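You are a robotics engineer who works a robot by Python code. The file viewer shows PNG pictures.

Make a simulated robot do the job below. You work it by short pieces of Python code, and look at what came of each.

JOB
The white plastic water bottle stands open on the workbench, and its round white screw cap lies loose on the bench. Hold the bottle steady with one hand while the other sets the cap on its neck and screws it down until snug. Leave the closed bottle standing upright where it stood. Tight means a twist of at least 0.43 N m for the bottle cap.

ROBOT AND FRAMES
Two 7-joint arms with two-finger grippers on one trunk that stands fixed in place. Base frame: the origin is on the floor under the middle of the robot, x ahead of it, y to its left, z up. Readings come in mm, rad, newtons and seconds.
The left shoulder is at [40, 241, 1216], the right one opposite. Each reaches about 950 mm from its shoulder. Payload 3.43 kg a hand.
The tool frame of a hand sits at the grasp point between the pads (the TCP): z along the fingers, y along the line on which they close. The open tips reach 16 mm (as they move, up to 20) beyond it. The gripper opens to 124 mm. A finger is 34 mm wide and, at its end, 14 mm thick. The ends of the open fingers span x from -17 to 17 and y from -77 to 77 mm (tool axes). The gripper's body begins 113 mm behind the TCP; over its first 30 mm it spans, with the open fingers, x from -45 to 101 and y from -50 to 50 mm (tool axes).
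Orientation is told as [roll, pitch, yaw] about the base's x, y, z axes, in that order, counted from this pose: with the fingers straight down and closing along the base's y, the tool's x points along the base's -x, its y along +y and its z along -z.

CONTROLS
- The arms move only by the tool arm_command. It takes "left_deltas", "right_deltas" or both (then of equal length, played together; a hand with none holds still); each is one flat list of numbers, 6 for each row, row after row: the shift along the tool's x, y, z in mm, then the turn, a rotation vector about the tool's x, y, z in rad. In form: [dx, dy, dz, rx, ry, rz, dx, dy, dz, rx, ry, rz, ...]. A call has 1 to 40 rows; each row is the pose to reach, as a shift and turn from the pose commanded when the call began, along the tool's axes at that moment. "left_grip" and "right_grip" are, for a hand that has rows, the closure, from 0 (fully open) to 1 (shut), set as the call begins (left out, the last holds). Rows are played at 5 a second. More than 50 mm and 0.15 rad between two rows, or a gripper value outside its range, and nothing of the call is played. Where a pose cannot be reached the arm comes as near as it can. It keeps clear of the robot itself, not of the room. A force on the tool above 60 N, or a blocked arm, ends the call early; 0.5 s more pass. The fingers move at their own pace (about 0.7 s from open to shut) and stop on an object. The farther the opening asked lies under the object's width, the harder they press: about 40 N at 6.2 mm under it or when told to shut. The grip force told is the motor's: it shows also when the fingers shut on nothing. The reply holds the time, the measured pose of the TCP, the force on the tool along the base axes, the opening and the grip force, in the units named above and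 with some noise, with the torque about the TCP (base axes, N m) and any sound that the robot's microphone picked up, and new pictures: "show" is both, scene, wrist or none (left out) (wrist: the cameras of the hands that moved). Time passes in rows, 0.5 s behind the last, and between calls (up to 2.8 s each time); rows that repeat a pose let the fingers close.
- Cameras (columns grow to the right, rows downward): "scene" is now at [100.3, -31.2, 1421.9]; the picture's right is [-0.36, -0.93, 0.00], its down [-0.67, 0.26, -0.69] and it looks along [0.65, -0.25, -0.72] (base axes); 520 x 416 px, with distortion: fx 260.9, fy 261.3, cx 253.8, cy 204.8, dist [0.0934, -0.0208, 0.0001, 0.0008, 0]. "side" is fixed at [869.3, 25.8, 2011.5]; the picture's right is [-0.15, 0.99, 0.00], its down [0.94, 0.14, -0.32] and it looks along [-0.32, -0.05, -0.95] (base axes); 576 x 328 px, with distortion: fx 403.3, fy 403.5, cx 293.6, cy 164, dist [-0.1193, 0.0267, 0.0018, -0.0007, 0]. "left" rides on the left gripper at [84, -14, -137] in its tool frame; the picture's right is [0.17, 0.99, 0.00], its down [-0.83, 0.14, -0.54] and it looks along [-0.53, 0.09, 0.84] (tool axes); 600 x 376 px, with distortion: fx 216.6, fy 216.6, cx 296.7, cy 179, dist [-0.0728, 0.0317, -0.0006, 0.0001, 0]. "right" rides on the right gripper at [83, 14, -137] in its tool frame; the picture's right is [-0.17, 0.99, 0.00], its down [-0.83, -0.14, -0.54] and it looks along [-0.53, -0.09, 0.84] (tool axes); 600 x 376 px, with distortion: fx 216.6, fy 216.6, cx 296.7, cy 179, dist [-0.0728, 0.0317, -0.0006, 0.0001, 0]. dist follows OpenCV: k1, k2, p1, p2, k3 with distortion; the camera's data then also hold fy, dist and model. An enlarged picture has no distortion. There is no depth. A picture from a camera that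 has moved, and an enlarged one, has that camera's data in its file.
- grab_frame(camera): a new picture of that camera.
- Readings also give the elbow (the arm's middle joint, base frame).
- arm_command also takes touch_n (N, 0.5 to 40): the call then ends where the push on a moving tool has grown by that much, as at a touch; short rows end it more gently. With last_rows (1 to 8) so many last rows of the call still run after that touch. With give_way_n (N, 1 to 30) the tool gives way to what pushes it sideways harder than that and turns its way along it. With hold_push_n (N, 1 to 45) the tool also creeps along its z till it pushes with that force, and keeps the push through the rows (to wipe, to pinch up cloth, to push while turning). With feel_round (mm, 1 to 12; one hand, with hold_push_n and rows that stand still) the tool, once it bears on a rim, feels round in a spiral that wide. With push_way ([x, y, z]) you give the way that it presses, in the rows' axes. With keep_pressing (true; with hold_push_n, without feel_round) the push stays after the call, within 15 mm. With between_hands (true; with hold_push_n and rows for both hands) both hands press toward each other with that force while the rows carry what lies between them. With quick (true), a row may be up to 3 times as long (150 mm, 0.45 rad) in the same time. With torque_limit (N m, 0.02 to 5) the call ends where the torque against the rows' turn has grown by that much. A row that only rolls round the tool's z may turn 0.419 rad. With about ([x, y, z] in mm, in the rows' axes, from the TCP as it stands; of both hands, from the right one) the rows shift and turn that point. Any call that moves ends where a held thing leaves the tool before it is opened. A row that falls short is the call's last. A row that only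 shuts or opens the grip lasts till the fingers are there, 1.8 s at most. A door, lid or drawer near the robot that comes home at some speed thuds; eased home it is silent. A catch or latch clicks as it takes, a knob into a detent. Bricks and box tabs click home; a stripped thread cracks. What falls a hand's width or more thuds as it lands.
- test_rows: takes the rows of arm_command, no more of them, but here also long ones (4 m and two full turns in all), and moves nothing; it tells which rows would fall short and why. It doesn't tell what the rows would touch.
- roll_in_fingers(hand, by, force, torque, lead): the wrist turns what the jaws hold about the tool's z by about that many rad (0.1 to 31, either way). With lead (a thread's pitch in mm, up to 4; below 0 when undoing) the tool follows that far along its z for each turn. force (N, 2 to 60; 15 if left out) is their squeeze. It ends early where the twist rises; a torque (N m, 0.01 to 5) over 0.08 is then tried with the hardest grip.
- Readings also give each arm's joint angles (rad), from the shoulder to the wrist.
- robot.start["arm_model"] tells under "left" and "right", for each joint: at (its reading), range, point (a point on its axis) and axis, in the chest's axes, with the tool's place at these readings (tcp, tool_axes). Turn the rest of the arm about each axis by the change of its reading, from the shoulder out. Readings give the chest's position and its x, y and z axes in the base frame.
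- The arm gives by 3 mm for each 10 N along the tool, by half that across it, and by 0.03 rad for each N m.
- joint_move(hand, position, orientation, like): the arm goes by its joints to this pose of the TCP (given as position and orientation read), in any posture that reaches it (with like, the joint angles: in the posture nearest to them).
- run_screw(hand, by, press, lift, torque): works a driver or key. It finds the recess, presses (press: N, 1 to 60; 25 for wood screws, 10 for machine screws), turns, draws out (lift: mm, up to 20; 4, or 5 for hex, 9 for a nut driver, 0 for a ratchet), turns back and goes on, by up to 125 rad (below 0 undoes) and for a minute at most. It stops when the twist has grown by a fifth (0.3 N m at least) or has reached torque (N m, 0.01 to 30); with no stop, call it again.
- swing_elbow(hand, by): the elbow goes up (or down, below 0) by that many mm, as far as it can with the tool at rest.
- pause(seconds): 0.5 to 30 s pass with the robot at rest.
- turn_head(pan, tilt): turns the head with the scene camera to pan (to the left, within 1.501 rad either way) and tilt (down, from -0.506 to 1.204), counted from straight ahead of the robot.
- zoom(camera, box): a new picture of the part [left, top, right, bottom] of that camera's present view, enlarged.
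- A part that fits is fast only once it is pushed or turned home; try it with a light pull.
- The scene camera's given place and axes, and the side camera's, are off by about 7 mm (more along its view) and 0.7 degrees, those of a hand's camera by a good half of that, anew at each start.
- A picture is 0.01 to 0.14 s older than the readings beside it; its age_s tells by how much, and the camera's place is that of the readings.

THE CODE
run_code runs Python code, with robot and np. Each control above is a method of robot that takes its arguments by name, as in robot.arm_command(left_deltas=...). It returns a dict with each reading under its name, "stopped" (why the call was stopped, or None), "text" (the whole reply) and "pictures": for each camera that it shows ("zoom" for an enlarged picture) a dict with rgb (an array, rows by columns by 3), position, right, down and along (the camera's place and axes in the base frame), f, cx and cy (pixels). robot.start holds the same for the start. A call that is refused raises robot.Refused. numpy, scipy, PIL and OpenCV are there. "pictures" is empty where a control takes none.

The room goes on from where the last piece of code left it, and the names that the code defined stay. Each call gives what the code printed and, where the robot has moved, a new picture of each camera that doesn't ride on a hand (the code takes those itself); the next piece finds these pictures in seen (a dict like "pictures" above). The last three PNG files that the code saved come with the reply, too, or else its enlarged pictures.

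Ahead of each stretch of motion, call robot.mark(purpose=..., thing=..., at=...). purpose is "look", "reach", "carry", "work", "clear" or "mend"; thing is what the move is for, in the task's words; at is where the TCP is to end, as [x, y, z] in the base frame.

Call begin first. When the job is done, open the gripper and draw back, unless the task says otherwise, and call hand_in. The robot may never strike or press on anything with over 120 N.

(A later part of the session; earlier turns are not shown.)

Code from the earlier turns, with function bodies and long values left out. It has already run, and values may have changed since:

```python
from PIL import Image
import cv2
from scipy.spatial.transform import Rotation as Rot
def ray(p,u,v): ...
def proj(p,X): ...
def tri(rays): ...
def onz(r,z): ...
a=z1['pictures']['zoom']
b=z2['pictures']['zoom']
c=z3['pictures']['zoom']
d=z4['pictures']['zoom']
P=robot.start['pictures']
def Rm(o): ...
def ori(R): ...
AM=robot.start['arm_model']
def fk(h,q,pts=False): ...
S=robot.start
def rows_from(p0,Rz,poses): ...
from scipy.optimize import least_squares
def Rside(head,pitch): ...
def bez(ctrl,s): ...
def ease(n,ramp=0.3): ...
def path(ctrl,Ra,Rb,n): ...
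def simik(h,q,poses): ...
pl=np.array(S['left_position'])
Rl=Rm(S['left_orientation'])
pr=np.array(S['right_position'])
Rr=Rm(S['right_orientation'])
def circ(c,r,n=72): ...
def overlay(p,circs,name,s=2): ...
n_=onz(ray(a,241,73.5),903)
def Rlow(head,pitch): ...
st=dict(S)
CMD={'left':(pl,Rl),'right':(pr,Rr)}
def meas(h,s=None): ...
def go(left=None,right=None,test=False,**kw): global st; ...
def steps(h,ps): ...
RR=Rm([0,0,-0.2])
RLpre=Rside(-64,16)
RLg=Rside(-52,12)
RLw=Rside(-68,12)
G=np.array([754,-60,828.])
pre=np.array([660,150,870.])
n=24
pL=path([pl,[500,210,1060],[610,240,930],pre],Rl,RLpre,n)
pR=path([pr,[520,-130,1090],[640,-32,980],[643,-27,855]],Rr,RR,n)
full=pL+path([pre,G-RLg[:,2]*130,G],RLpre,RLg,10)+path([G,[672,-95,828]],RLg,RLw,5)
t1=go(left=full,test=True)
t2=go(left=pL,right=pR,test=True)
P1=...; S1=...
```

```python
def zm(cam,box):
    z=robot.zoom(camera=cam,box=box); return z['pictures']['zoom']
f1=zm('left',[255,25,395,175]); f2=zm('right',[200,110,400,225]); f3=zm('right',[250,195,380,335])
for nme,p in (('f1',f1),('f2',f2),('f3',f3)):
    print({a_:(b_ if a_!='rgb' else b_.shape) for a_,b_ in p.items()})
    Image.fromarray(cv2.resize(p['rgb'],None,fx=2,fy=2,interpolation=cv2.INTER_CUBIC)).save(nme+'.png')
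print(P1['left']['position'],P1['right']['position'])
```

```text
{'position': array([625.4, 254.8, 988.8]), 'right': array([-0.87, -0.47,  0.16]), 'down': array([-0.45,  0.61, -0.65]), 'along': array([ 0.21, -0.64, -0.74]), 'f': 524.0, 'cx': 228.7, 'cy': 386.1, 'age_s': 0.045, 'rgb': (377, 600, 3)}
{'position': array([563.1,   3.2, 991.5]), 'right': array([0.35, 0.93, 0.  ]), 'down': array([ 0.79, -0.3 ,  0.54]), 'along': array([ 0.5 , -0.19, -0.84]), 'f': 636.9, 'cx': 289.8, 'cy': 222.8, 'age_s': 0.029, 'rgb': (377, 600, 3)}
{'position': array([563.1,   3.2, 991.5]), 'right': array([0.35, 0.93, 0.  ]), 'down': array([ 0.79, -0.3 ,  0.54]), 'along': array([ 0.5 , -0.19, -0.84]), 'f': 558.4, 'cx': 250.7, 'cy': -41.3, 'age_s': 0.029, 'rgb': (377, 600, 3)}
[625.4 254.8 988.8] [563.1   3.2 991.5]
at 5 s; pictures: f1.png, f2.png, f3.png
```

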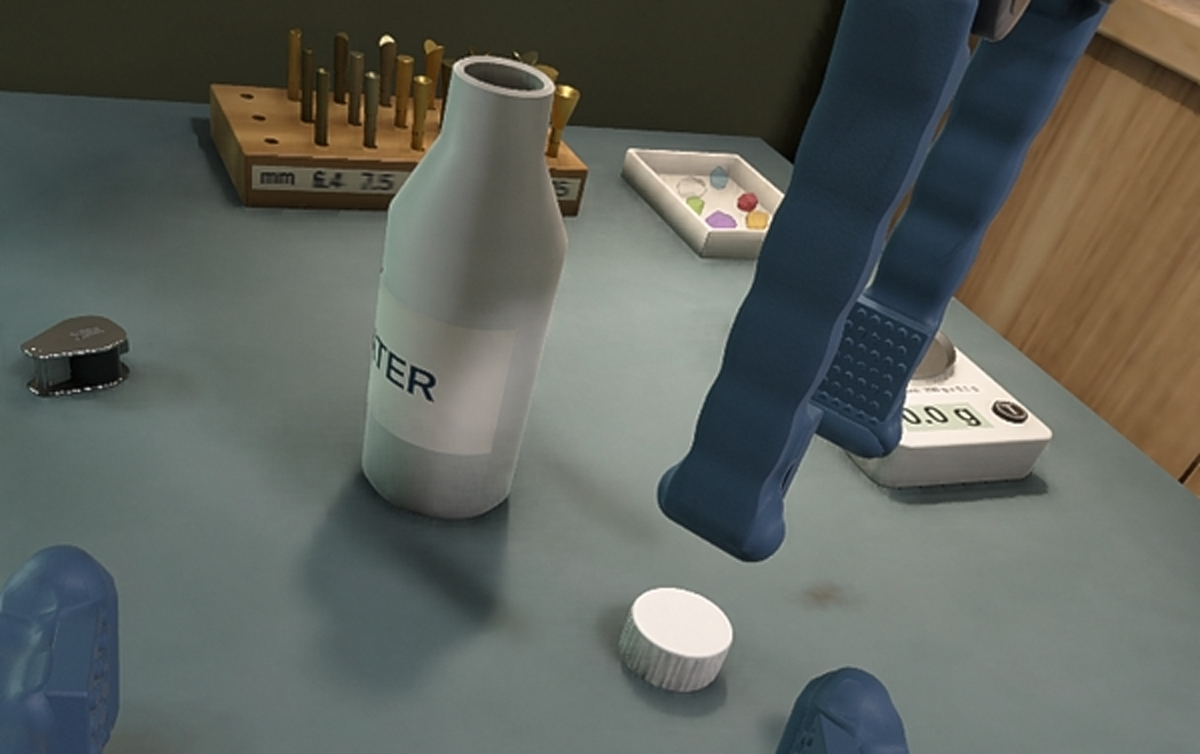

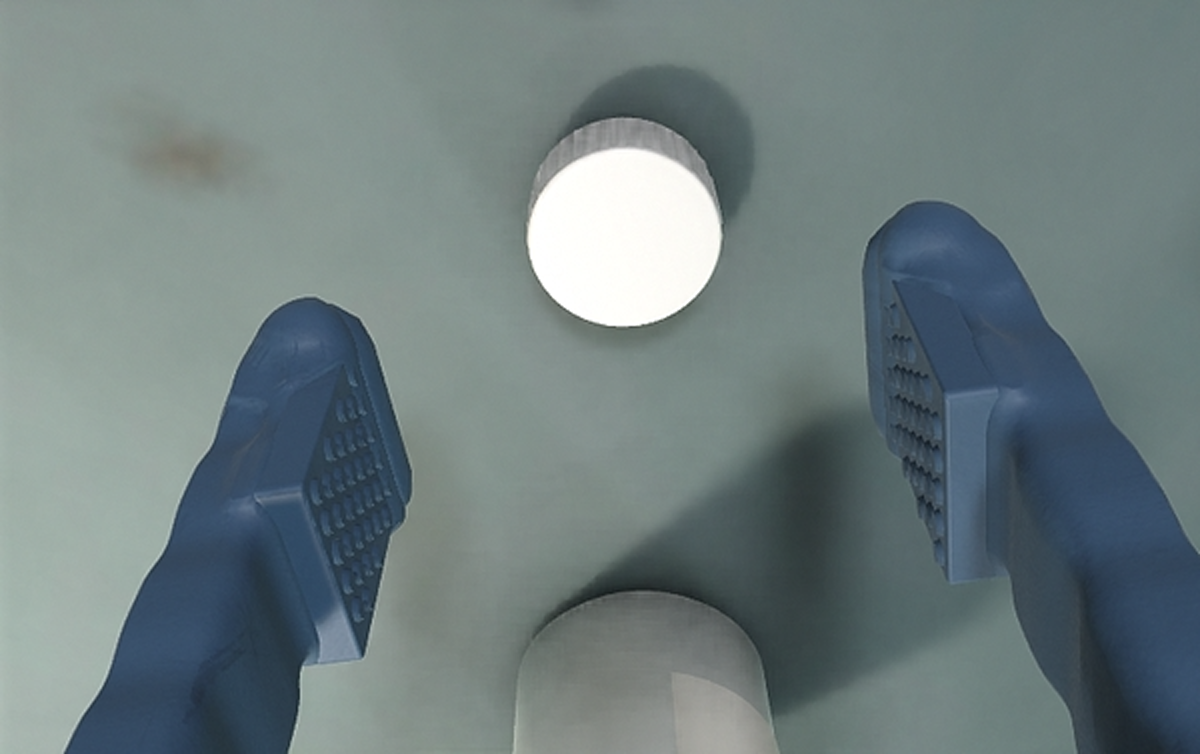

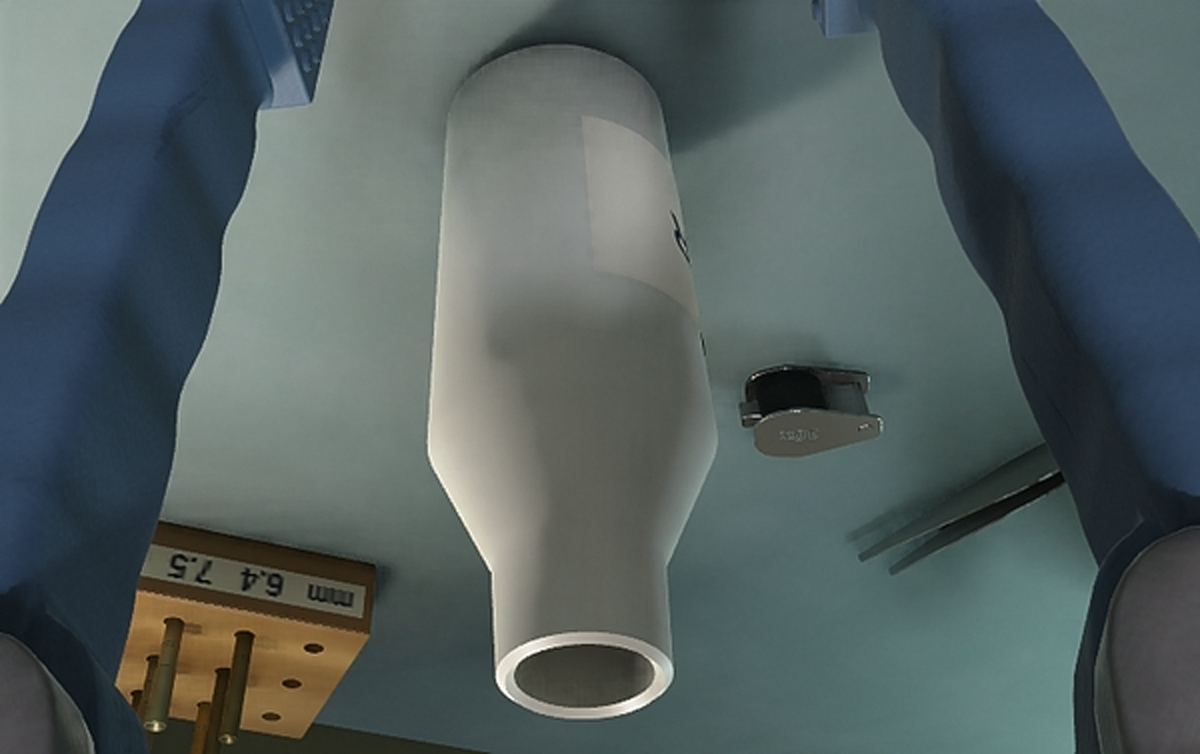

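```python
def sc(u,v,s=2): return ((u+.5)/s-.5,(v+.5)/s-.5)
V={'a':(a,'scene','s0'),'b':(b,'side','d0'),'c':(c,'left','l0'),'d':(d,'right','r0'),
   'S':(P['scene'],'scene','s0'),'D':(P['side'],'side','d0'),'L0':(P['left'],'left','l0'),'R0':(P['right'],'right','r0'),
   'L1':(P1['left'],'left','l1'),'R1':(P1['right'],'right','r1'),'f1':(f1,'left','l1'),'f2':(f2,'right','r1'),'f3':(f3,'right','r1')}
OBS={'neck':[('a',(241,73.5)),('b',(249,219)),('c',(252,325.5)),('d',(332,321.5)),('f1',sc(504,76)),('f3',sc(584.5,677))],
'cap':[('a',(254.5,337)),('b',(342.5,76.5)),('c',(348,67)),('f1',sc(681.5,621.5)),('f2',sc(624.5,241))],
'stain':[('a',(378,362)),('b',(249,13)),('d',(197,9)),('f1',sc(823,596)),('f2',sc(185,158))],
'lab0':[('a',sc(511,443)),('f1',sc(490,454)),('f2',sc(672,673)),('f3',sc(582,115)),('c',(317,181))],
'lab1':[('a',sc(490,349)),('f1',sc(514,331)),('f3',sc(594,270)),('c',(300,226))],
'btn':[('f1',sc(1010,409)),('R1',sc(167,318)),('L0',sc(293,300)),('R0',sc(612,366)),('D',sc(545,468,2.5))],
'red':[('f1',sc(747,202)),('R1',sc(212,544)),('L0',sc(214,396)),('R0',sc(526,472)),('D',sc(380,589,2.5))],
'pur':[('f1',sc(721,220)),('R1',sc(258,535)),('L0',sc(248,399)),('R0',sc(558,467)),('D',sc(421,596,2.5))],
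'corner':[('S',(270,312)),('D',sc(657,307,2.5)),('L0',sc(336,68)),('R0',sc(647,133)),('L1',sc(1051,385))],
'far':[('S',(319,166)),('L0',sc(124,403)),('R0',sc(451,496)),('R1',sc(132,590))],
'stain2':[('L1',sc(100,458)),('R1',sc(1125,396)),('L0',sc(669,473)),('R0',sc(980,435)),('D',sc(940,761,2.5))]}
cams=['scene','side','left','right'];shots=['l0','r0','l1','r1']
def corr(p,e):
    M=np.stack([p['right'],p['down'],p['along']],1); M2=M@Rot.from_rotvec(e[3:]).as_matrix()
    q=dict(p);q['position']=p['position']+M@e[:3];q['right'],q['down'],q['along']=M2.T; return q
names=list(OBS);X0=np.array([tri([ray(V[v][0],*uv) for v,uv in OBS[k]])[0] for k in names])
p1,R1=meas('right',S1)
padobs=[((-1,-1),sc(303,487)),((1,-1),sc(364,657)),((-1,1),sc(945,392)),((1,1),sc(948,583))]
def unpack(x):
    return dict(zip(cams,x[:24].reshape(4,6))),dict(zip(shots,x[24:48].reshape(4,6))),x[48:52],x[52:].reshape(-1,3)
def res(x):
    E,Sh,g,X=unpack(x);r=[]
    for k in cams:
        s=1 if k in('scene','side') else .55
        r+=list(E[k][:3]/(s*np.array([4.5,4.5,7])))+list(E[k][3:]/(s*.008))
    for k in shots: r+=list(Sh[k][:3]/.7)+list(Sh[k][3:]/.002)
    VV={v:corr(p,E[cm]+Sh.get(sh,0)) for v,(p,cm,sh) in V.items()}
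    for k,Xk in zip(names,X):
        for v,uv in OBS[k]: r+=list((proj(VV[v],Xk)[0]-uv)/(2 if k=='stain' else .8))
        if k in('stain','stain2','corner','far'): r.append((Xk[2]-g[0])/.5)
    pf=corr(f2,E['right'])
    for (sx,sy),uv in padobs: r+=list((proj(pf,p1+R1@[sx*g[1],sy*g[2],g[3]])[0]-uv)/1.)
    r.append((g[2]-31.7)/.7)
    return np.array(r)
sol=least_squares(res,np.r_[np.zeros(48),772,15,31.5,-25,X0.ravel()],loss='soft_l1',x_scale='jac')
E,Sh,g,X=unpack(sol.x);print(sol.cost,g)
cov=np.linalg.inv(sol.jac.T@sol.jac);sd=np.sqrt(np.diag(cov));print(sd[48:58])
for k in cams: print(k,E[k][:3],E[k][3:]*1000)
for k in shots: print(k,Sh[k][:3],Sh[k][3:]*1000)
for k,Xk in zip(names,X): print(k,Xk)
N,C=X[0],X[1]
overlay(corr(f1,E['left']+Sh['l1']),[(C,17.3),([C[0],C[1],g[0]],17.3),(N,15),([N[0],N[1],g[0]],29.5),(N-[0,0,46],29.5),(N-[0,0,18],15)],'o1.png')
overlay(corr(f2,E['right']+Sh['r1']),[(C,17.3),([C[0],C[1],g[0]],17.3),([N[0],N[1],g[0]],29.5)],'o2.png')
pf=corr(f2,E['right'])
for uv,sy in ((sc(343,366),-1),(sc(893,283),1)):
    o,dd=ray(pf,*uv);o=R1.T@(o-p1);dd=R1.T@dd;print('pad tip corner',o+dd*(sy*g[2]-o[1])/dd[1],o+dd*(-g[1]-o[0])/dd[0])
```

```text
18.090591908137654 [758.   -11.96  32.43 -21.04]
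[2.35 0.31 0.7  1.99 1.73 0.97 2.15 1.66 0.93 2.24]
scene [-0.66  1.1  -3.03] [-3.37 -0.02  3.16]
side [-0.63  1.87  1.09] [-7.85  0.7  -0.42]
left [-2.19  0.81 -1.48] [-8.82  2.78 -0.74]
right [-3.29 -0.05  9.71] [-4.81 -5.59  1.19]
l0 [-0.17  0.1   0.01] [-0.29 -0.08 -0.13]
r0 [-0.17  0.08  0.03] [-0.86 -1.84 -0.03]
l1 [ 0.04 -0.04 -0.05] [-0.55  0.59 -0.02]
r1 [ 0.28 -0.29 -0.03] [ 0.32  1.03 -0.08]
neck [768.04 -63.71 894.08]
cap [655.34 -27.1  773.53]
stain [617.87 -98.35 758.07]
lab0 [742.49 -48.69 788.25]
lab1 [743.33 -49.33 832.07]
btn [ 581.1  -256.79  781.63]
red [ 760.35 -436.19  765.07]
pur [ 760.58 -381.92  768.72]
corner [ 330.58 -162.58  757.92]
far [ 795.55 -586.4   758.07]
stain2 [862.1  273.35 757.95]
pad tip corner [ 11.75 -32.43   4.18] [ 11.96 -32.3    3.76]
pad tip corner [11.81 32.43  3.89] [11.96 32.38  3.59]
at 5 s; pictures: o1.png, o2.png
```

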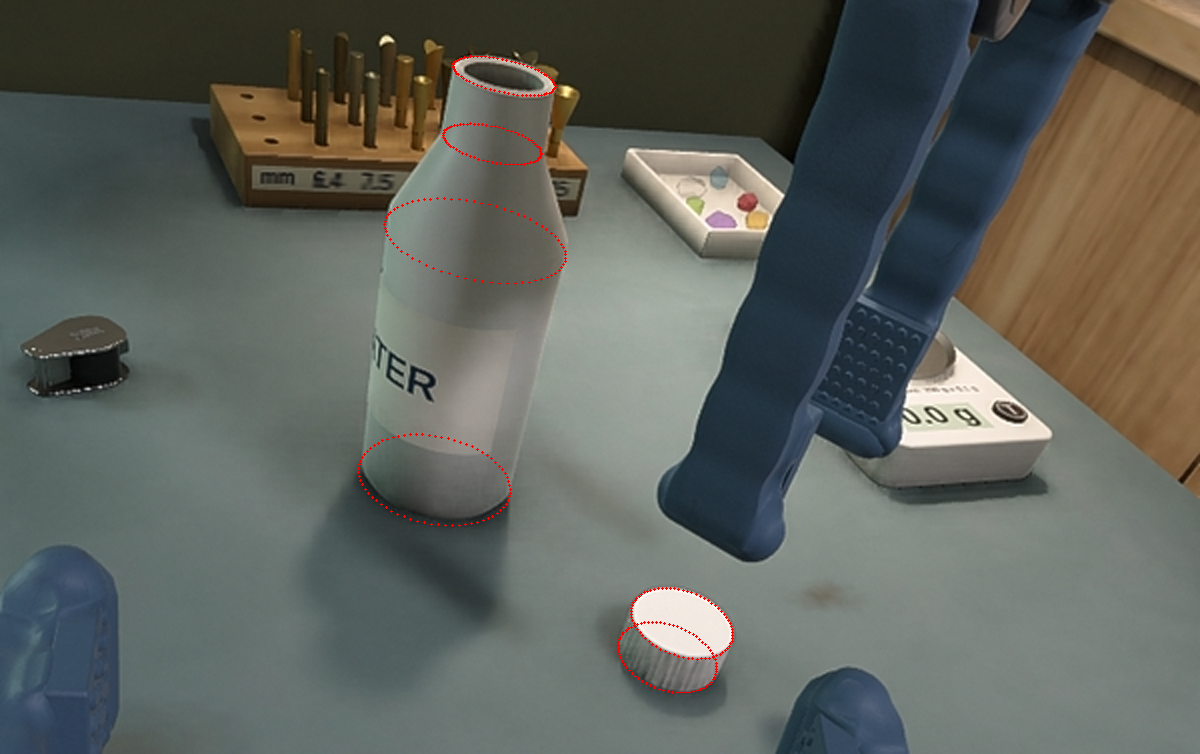

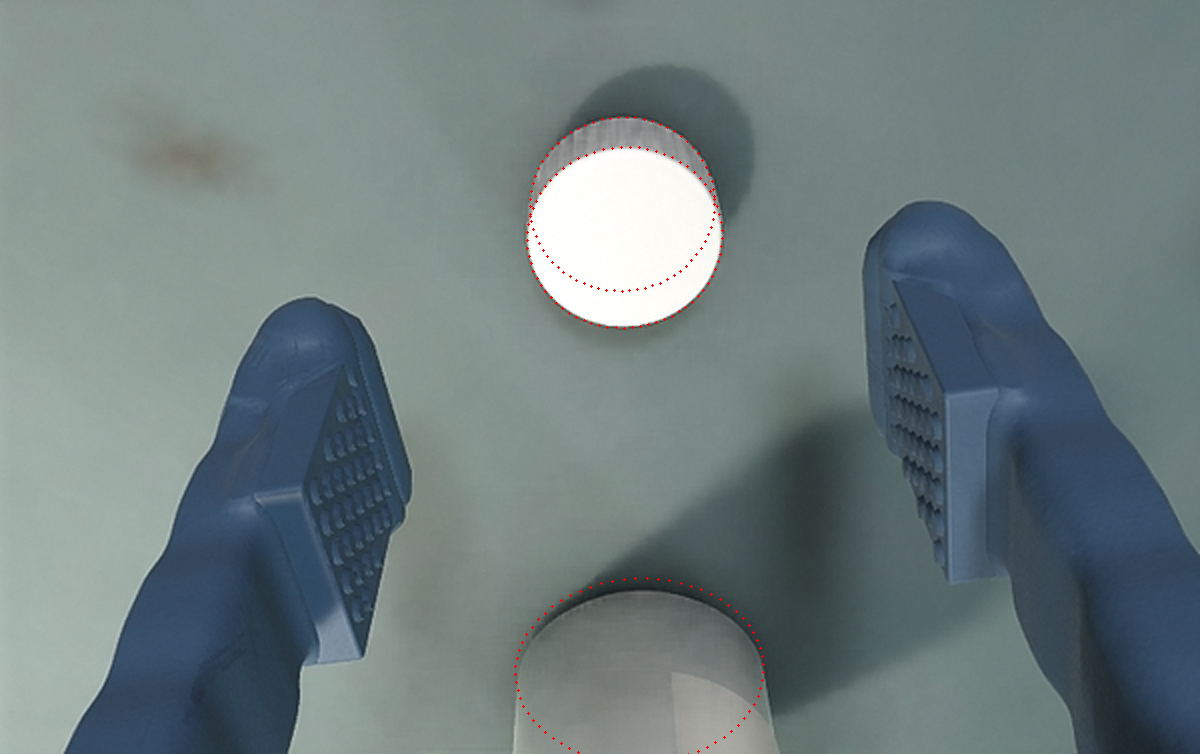

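```python
g1=zm('left',[330,75,400,140]); g2=zm('scene',[55,195,145,265]); g3=zm('scene',[155,190,215,245])
for nme,p in (('f1',g1),('f2',g2),('f3',g3)):
    Image.fromarray(cv2.resize(p['rgb'],None,fx=2,fy=2,interpolation=cv2.INTER_CUBIC)).save(nme+'.png')
def marks(p,pts,name,s=2,sph=()):
    im=cv2.resize(p['rgb'],None,fx=s,fy=s,interpolation=cv2.INTER_CUBIC)
    im=(255*(im/255.)**0.7).astype(np.uint8)
    for u,v in proj(p,pts): cv2.circle(im,(int(round((u+.5)*s-.5)),int(round((v+.5)*s-.5))),2,(255,0,0),-1)
    for c_,r_ in sph:
        dd=c_-p['position'];dd/=np.linalg.norm(dd);e1=np.cross(dd,[0,0,1.]);e1/=np.linalg.norm(e1);e2=np.cross(dd,e1)
        t=np.linspace(0,2*np.pi,36)[:,None]
        for u,v in proj(p,c_+r_*(np.cos(t)*e1+np.sin(t)*e2)): cv2.circle(im,(int(round((u+.5)*s-.5)),int(round((v+.5)*s-.5))),1,(255,255,0),-1)
    Image.fromarray(im).save(name)
pp=[p1+R1@[sx*12,sy*32.4,z] for sx in(-1,1) for sy in(-1,1) for z in(-21,4)]
ss=[(p1+R1@[sx*10,sy*39,13],7) for sx in(-1,1) for sy in(-1,1)]
marks(corr(g1,E['left']+Sh['l1']),pp,'f1.png',sph=ss)
marks(corr(g3,E['scene']),pp,'f3.png',sph=ss)
```

```text
at 5 s; pictures: f2.png, f1.png, f3.png
```

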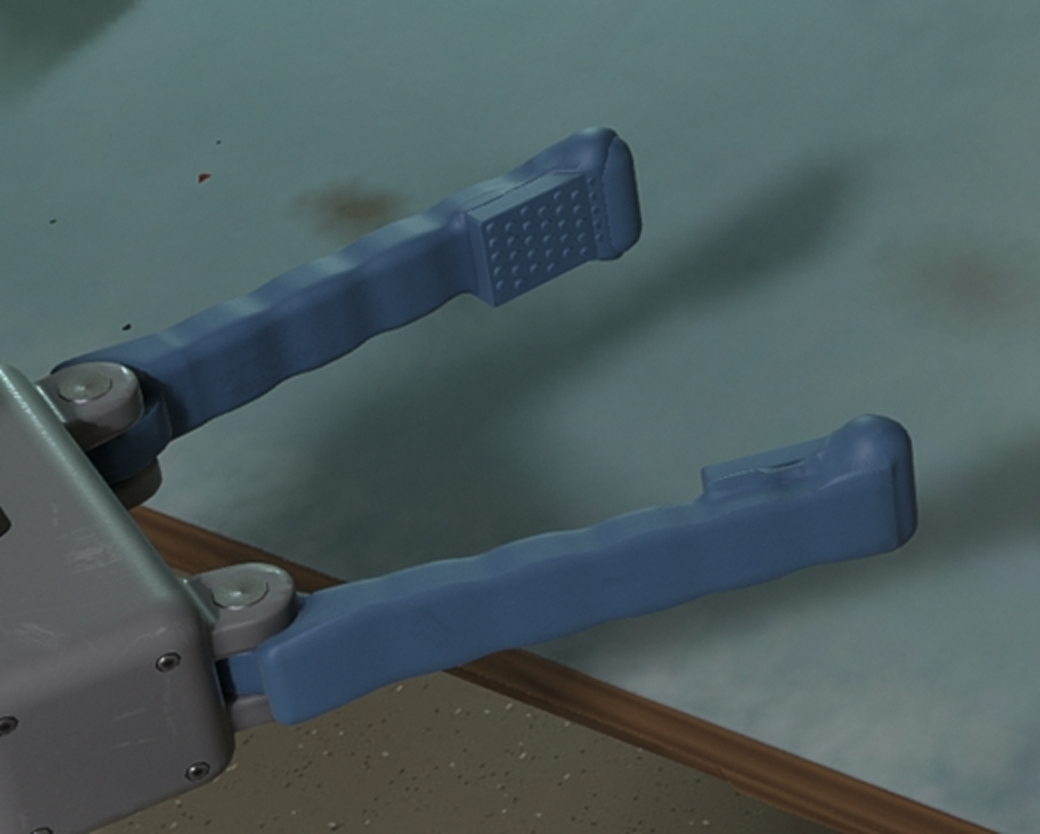

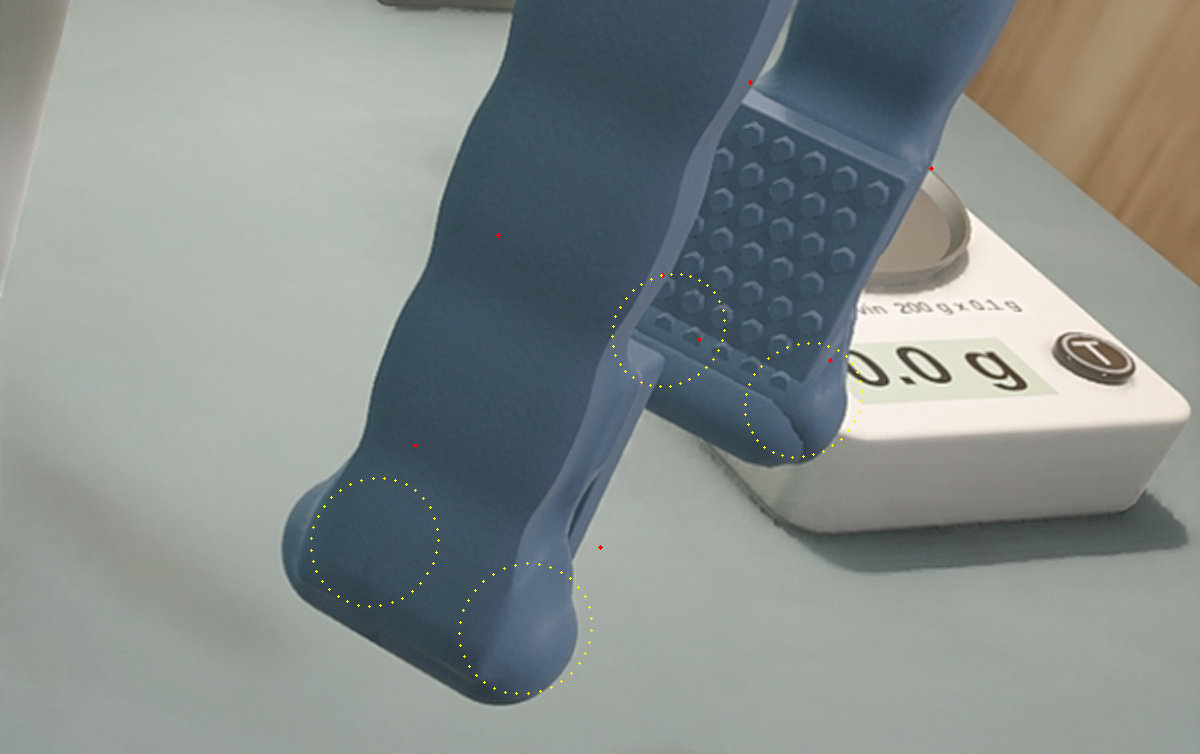

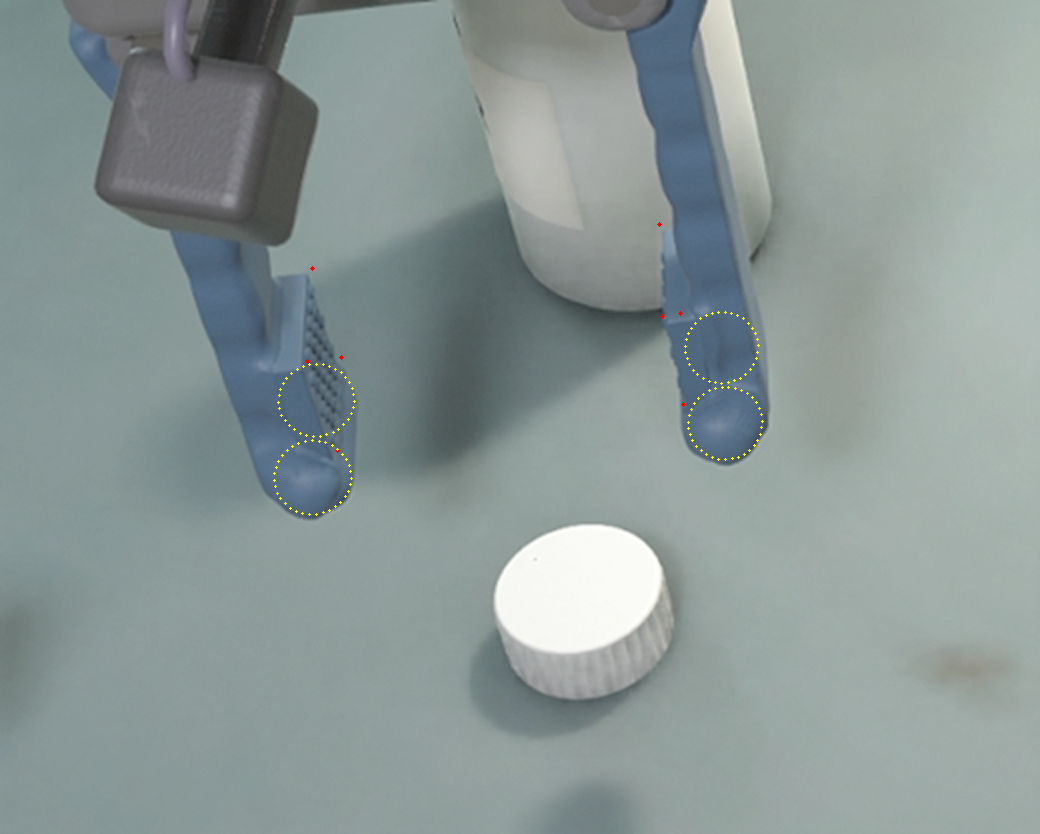

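```python
for h in('left','right'):
    T,R=fk(h,S1[h+'_joint angles']);print(h,T-meas(h,S1)[0],Rot.from_matrix(R@meas(h,S1)[1].T).as_rotvec()*1000)
cross=[(g1,'left','l1',(1,-1,0),sc(903,180)),(g1,'left','l1',(1,-1,25),sc(803,383)),
       (g3,'scene','s',(1,1,0),sc(302,370)),(g3,'scene','s',(-1,1,0),sc(307,276)),(g3,'scene','s',(1,-1,0),sc(667,322)),(g3,'scene','s',(-1,-1,0),sc(665,229))]
def res2(x):
    r=list(res(x));E,Sh,g,X=unpack(x)
    M=np.stack([f2['right'],f2['down'],f2['along']],1);dR=M@Rot.from_rotvec(Sh['r1'][3:]).as_matrix()@M.T
    for p,cm,sh,(sx,sy,dz),uv in cross:
        W=p1+R1@[-sx*g[1],sy*g[2],g[3]+dz];W=f2['position']+M@Sh['r1'][:3]+dR@(W-f2['position'])
        r+=list((proj(corr(p,E[cm]+Sh.get(sh,0)),W)[0]-uv)/1.2)
    return np.array(r)
sol2=least_squares(res2,sol.x,x_scale='jac')
E,Sh,g,X=unpack(sol2.x);print(sol2.cost,g,sol2.fun[-12:])
sd=np.sqrt(np.diag(np.linalg.inv(sol2.jac.T@sol2.jac)));print(sd[48:58])
for k in cams: print(k,E[k][:3],E[k][3:]*1000)
for k in shots: print(k,Sh[k][:3],Sh[k][3:]*1000)
N,C=X[0],X[1];print(N,C)
pp=[p1+R1@[sx*12,sy*g[2],g[3]+z] for sx in(-1,1) for sy in(-1,1) for z in(0,25)]
marks(corr(g1,E['left']+Sh['l1']),pp,'f1.png',sph=ss)
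marks(corr(f2,E['right']),pp,'f2.png',sph=ss)
for z in (780,777):print(go(right=[([C[0],C[1],z],RR)],test=True))
```

```text
left [-0.48 -0.61  0.33] [ 0.91 -1.24  0.87]
right [ 0.19 -0.53  0.03] [-0.26 -1.6  -0.9 ]
32.57771720957926 [760.11 -12.26  33.35 -19.59] [ 0.    2.6   0.51 -2.77  0.35 -0.23  0.34 -0.79  0.18  0.14 -0.28  0.02]
[1.61 0.14 0.17 1.49 0.86 0.71 1.42 0.76 0.66 1.5 ]
scene [ 0.15 -0.65 -3.57] [-5.94 -1.43  3.92]
side [-0.33  1.37  2.32] [-6.38  1.35 -0.16]
left [-0.47  1.18 -2.91] [-7.07  2.21  0.02]
right [-3.35 -1.14  7.11] [-5.05 -6.26  1.63]
l0 [-0.4   0.14 -0.04] [-0.51 -0.88 -0.12]
r0 [0.04 0.08 0.13] [-0.81 -0.86 -0.39]
l1 [ 0.37 -0.05 -0.05] [-0.95  1.34  0.12]
r1 [ 0.53 -0.25  0.06] [0.13 0.84 0.15]
[765.58 -62.94 895.92] [653.08 -26.29 775.78]
every row is in reach
every row is in reach
at 5 s; pictures: scene, side, f1.png, f2.png
```

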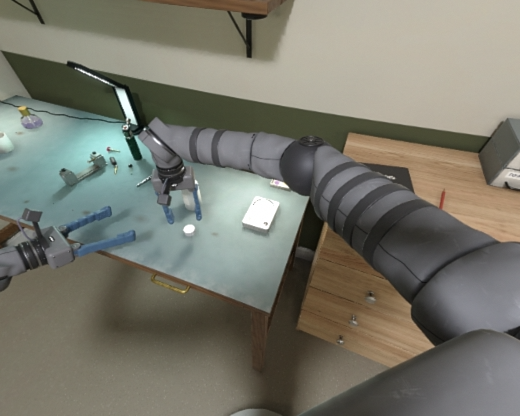

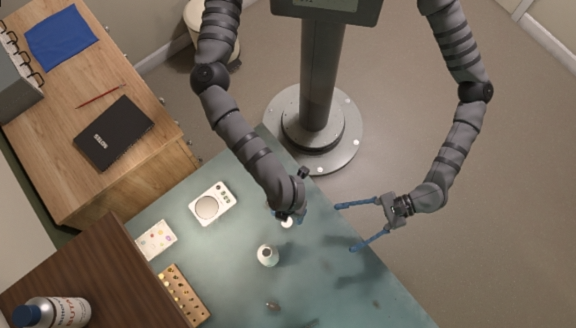

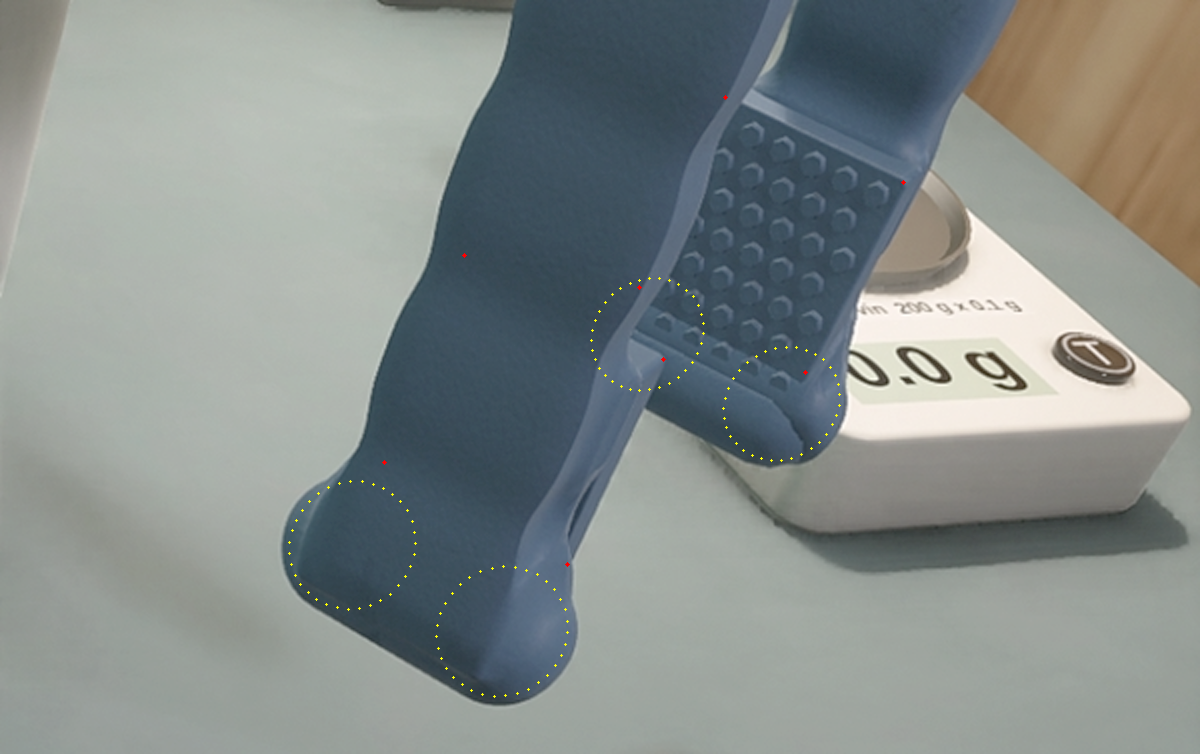

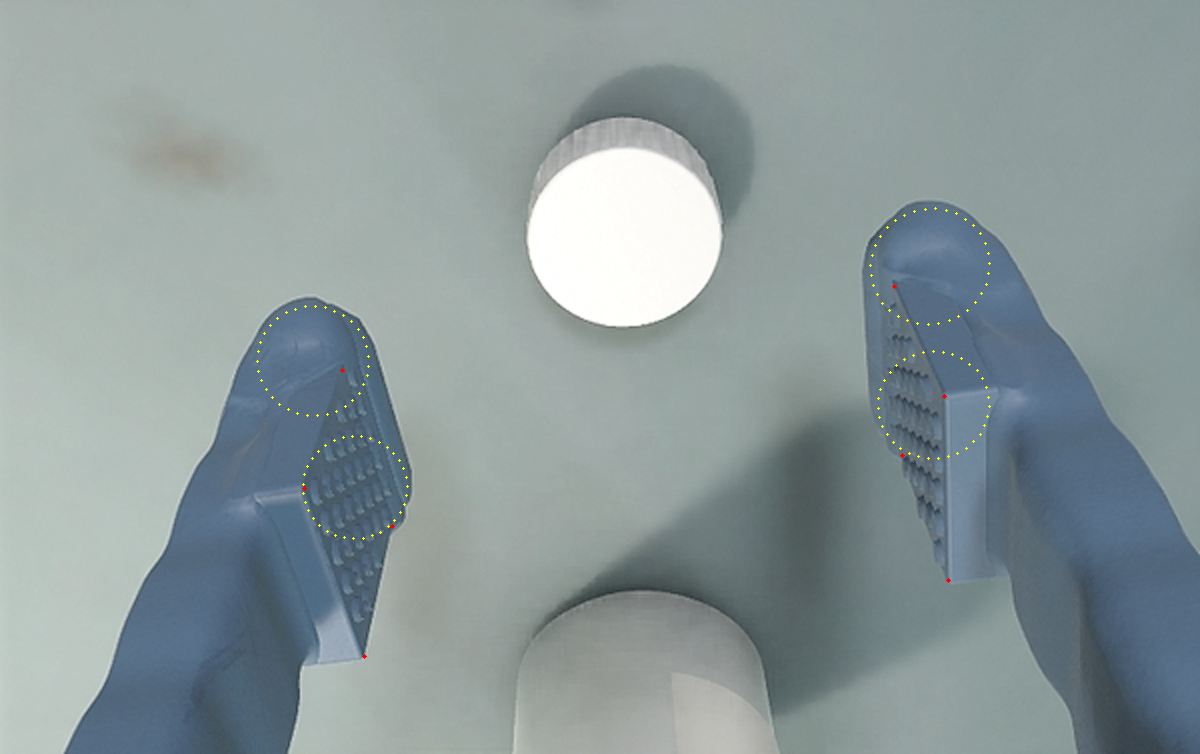

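```python
CH=np.array([0,0,1216.])
CMD['right']=(np.array([643.5,-25.6,855.]),RR); CMD['left']=(np.array([660.2,151.,870.]),RLpre)
tg=np.array([653.,-26.3,783.])
robot.mark(purpose='reach',thing='bottle cap',at=tg.tolist())
r=go(right=path([CMD['right'][0],tg+[0,0,40],tg],RR,RR,8),right_grip=0.58,show='wrist');S2=r
g1=zm('left',[310,115,380,180]); g2=zm('right',[230,120,380,220])
marks(corr(g1,E['left']+Sh['l1']),circ(C,17.3,24),'f1.png')
p2,R2=meas('right')
marks(corr(g2,E['right']),np.vstack([circ(C,17.3,24),p2+R2@[0,0,7]]),'f2.png')
```

```text
t: 7.7
left_position: [660.6, 151.6, 869.8]
left_orientation: [0.001, 1.292, 2.025]
left_force: [-0.4, -0.3, -0.1]
left_torque: [0.0, 0.02, 0.0]
left_opening: 112.0
left_gripper_force: 0.2
left_joint angles: [0.709, 0.716, -0.904, 1.278, -1.058, 0.834, -1.705]
left_elbow: [245.3, 461.2, 1006.9]
right_position: [652.8, -26.2, 783.6]
right_orientation: [0.003, 0.002, -0.195]
right_force: [-0.4, 0.1, 0.1]
right_torque: [-0.01, -0.04, 0.01]
right_opening: 52.3
right_gripper_force: 0.1
right_joint angles: [1.257, 0.024, -1.522, 0.731, -2.297, 1.63, -2.71]
right_elbow: [389.2, -220.5, 1107.3]
right joints allow a turn about the tool's z of: [5.76, -0.349]
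chest position: [0.4, -0.3, 1216.1]
chest axes: [[1.0, 0.0, 0.0], [0.0, 1.0, 0.0], [0.0, 0.0, 1.0]]
head pan, tilt: [-0.37, 0.805]
at 8 s; pictures: scene, side, f1.png, f2.png
```

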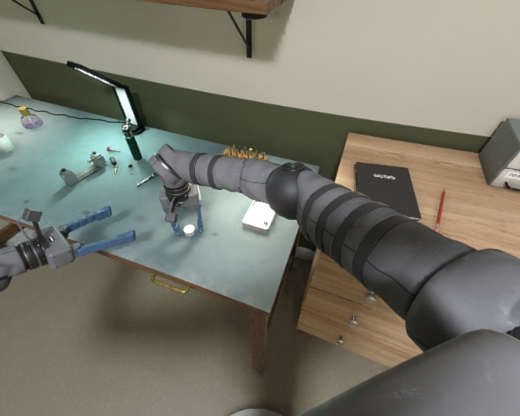

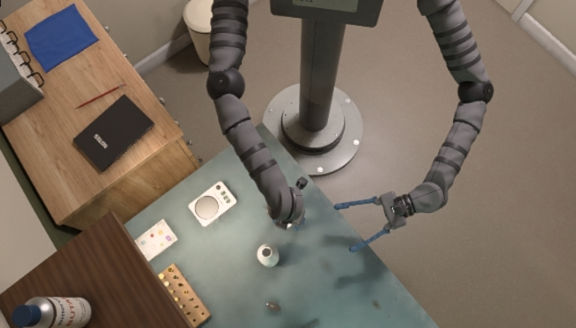

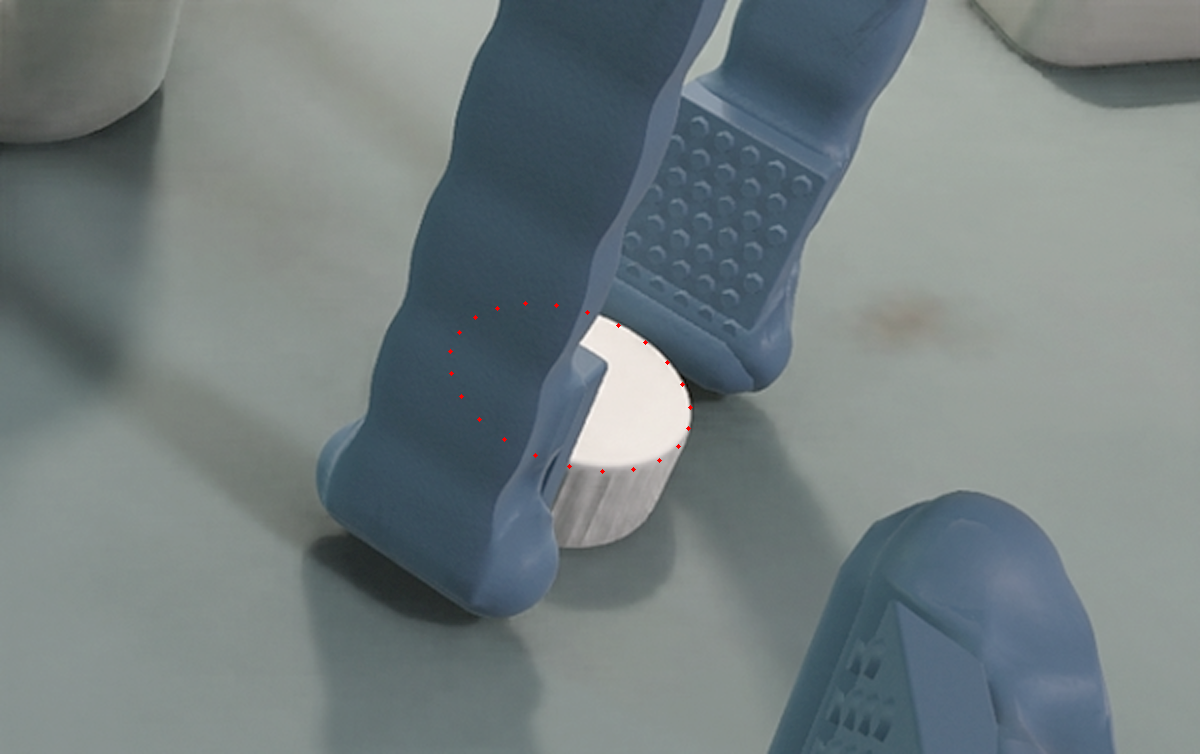

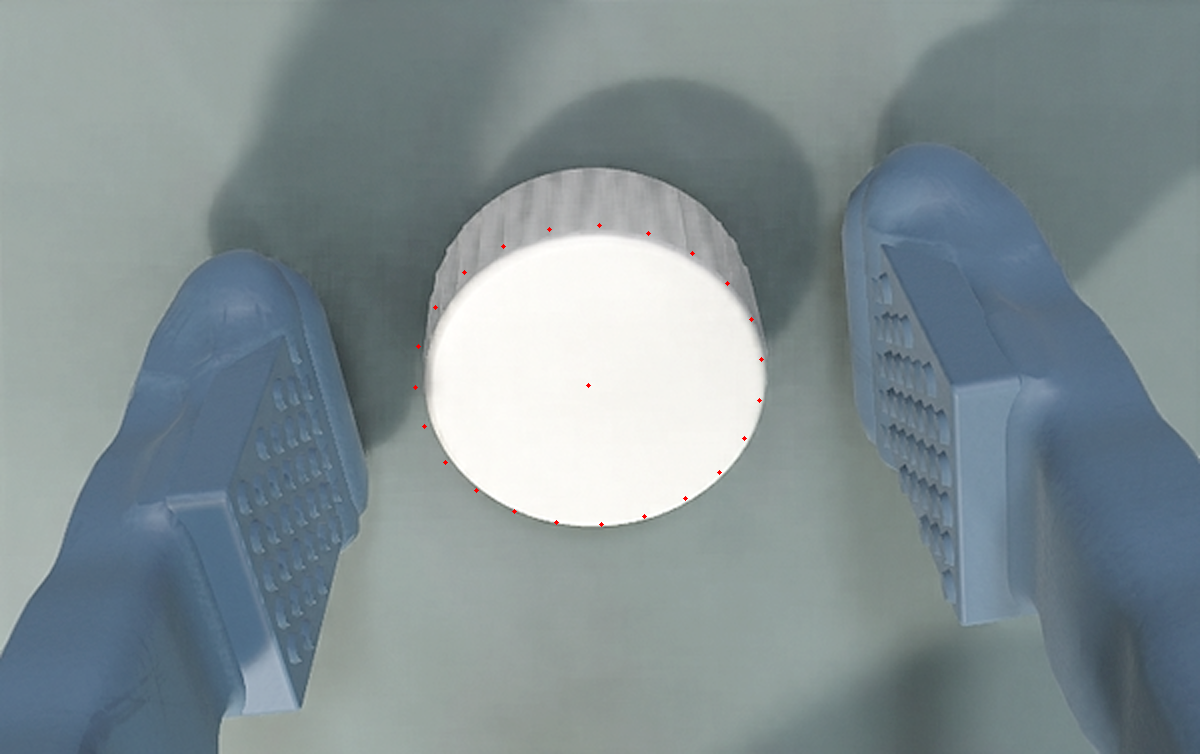

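```python
tg=np.array([653.4,-26.,782.2])
robot.mark(purpose='reach',thing='bottle cap',at=tg.tolist())
r=go(right=[(tg,RR)]*3,right_grip=1.0);S3=r
g2=zm('right',[230,120,380,220]);p2,R2=meas('right')
marks(corr(g2,E['right']),np.vstack([circ(p2+R2@[0,0,6.8],17.3,24),circ(p2+R2@[0,0,22.4],17.3,24)]),'f2.png')
```

```text
t: 8.8
left_position: [660.5, 151.5, 869.9]
left_orientation: [0.001, 1.292, 2.025]
left_force: [0.6, -0.6, 0.3]
left_mean force: [0.07, -0.11, -0.24]
left_torque: [0.0, -0.01, -0.02]
left_opening: 112.0
left_gripper_force: 0.1
left_joint angles: [0.709, 0.716, -0.904, 1.278, -1.058, 0.834, -1.705]
left_elbow: [245.3, 461.2, 1006.9]
right_position: [653.3, -25.6, 784.0]
right_orientation: [0.004, 0.003, -0.204]
right_force: [-0.5, -0.9, 3.3]
right_mean force: [-0.08, -0.9, 2.52]
right_torque: [0.0, 0.01, 0.02]
right_opening: 34.3
right_gripper_force: 39.7
right_joint angles: [1.257, 0.021, -1.522, 0.723, -2.297, 1.628, -2.705]
right_elbow: [388.5, -217.8, 1103.3]
right joints allow a turn about the tool's z of: [5.76, -0.349]
chest position: [0.3, -0.3, 1216.1]
chest axes: [[1.0, 0.0, 0.0001], [0.0, 1.0, 0.0], [-0.0001, 0.0, 1.0]]
head pan, tilt: [-0.37, 0.805]
at 9 s; pictures: scene, side, f2.png
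```

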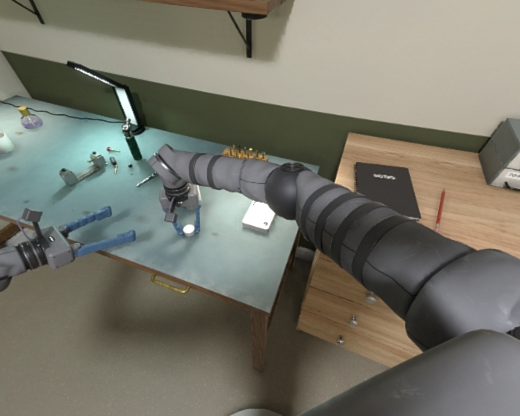

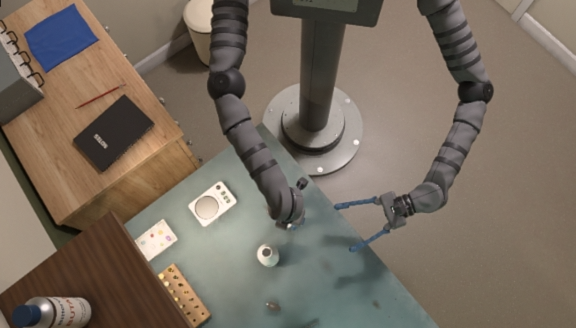

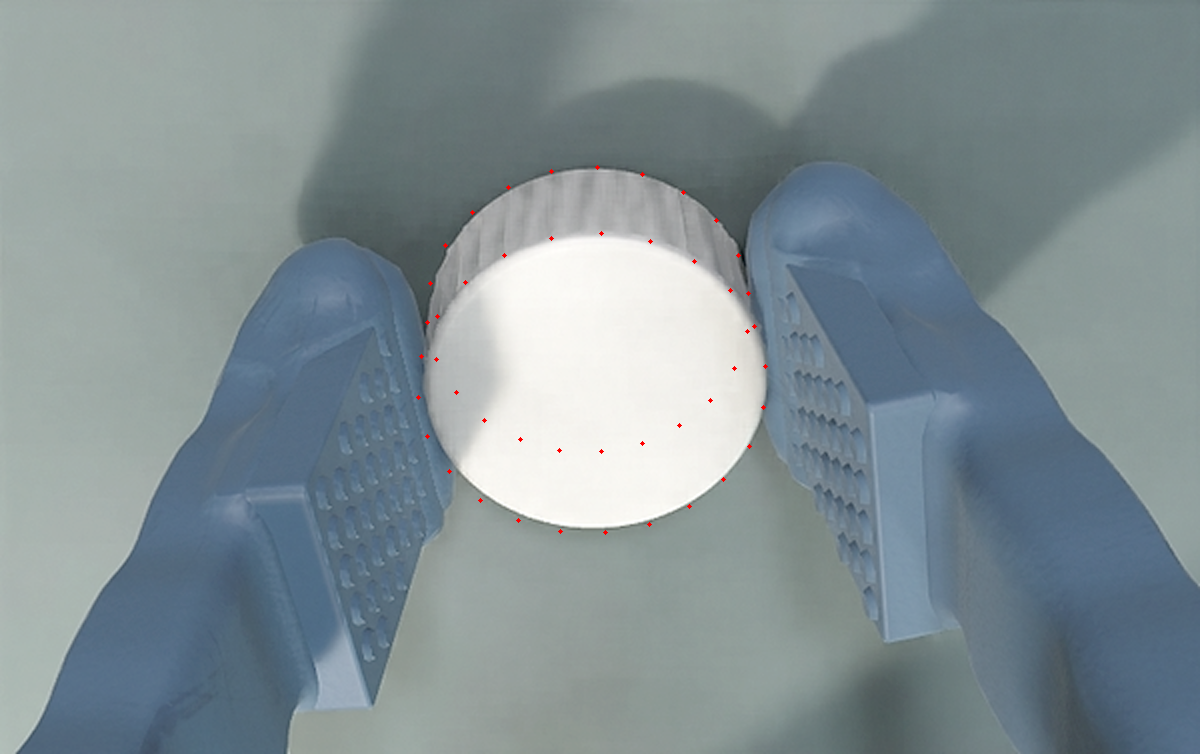

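```python
W=np.array([685.,-90.]); hov=np.array([W[0],W[1],945.])
G=np.array([N[0],N[1],820.])+RLg[:,2]*5
c0=CMD['right'][0]
pR=path([c0,c0+[0,0,90],[660,-60,945],hov],RR,RR,11)
pL=[CMD['left']]*6+path([CMD['left'][0],G-RLg[:,2]*140,G],RLpre,RLg,14)
pR=pR+[pR[-1]]*(len(pL)-len(pR))
print(steps('left',pL),steps('right',pR));t=go(left=pL,right=pR,test=True);print(t)
if 'every row' in t:
    robot.mark(purpose='reach',thing='water bottle (left hand), while the right hand lifts the cap',at=G.tolist())
    r=go(left=pL,right=pR,left_grip=0.2,show='wrist');S4=r
    pl4,Rl4=meas('left')
    marks(corr(r['pictures']['left'],E['left']),np.vstack([circ(N,15,24),circ([N[0],N[1],820],29.5,24),pl4]),'f1.png')
    marks(corr(r['pictures']['right'],E['right']),np.vstack([circ(N,15,24),circ([N[0],N[1],820],29.5,24)]),'f2.png')
    g3=zm('side',[235,222,305,285]);marks(corr(g3,E['side']),circ(N,15,24),'f3.png')
```

```text
(np.float64(23.832991449438566), 0.020108368147197134) (np.float64(27.216453192386027), 0.0)
every row is in reach
t: 13.4
left_position: [767.9, -68.2, 818.7]
left_orientation: [0.004, 1.356, 2.24]
left_force: [-0.7, 0.4, -0.4]
left_torque: [-0.02, 0.01, 0.03]
left_opening: 98.8
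left_gripper_force: 0.0
left_joint angles: [0.829, 0.031, -0.796, 0.611, -1.063, 0.56, -1.888]
left_elbow: [326.1, 230.3, 983.1]
right_position: [685.0, -90.6, 944.4]
right_orientation: [0.004, 0.003, -0.204]
right_force: [-0.2, 0.3, -0.6]
right_torque: [0.03, 0.01, 0.0]
right_opening: 34.3
right_gripper_force: 39.7
right_joint angles: [1.518, 0.175, -1.541, 0.85, -2.222, 1.883, -2.864]
right_elbow: [408.1, -275.6, 1196.7]
left joints allow a turn about the tool's z of: [1.047, -5.585]
right joints allow a turn about the tool's z of: [6.109, -0.175]
chest position: [0.4, -0.4, 1216.1]
chest axes: [[1.0, 0.0, 0.0], [0.0, 1.0, 0.0], [0.0, 0.0, 1.0]]
head pan, tilt: [-0.37, 0.805]
at 13 s; pictures: scene, side, f1.png, f2.png, f3.png
```

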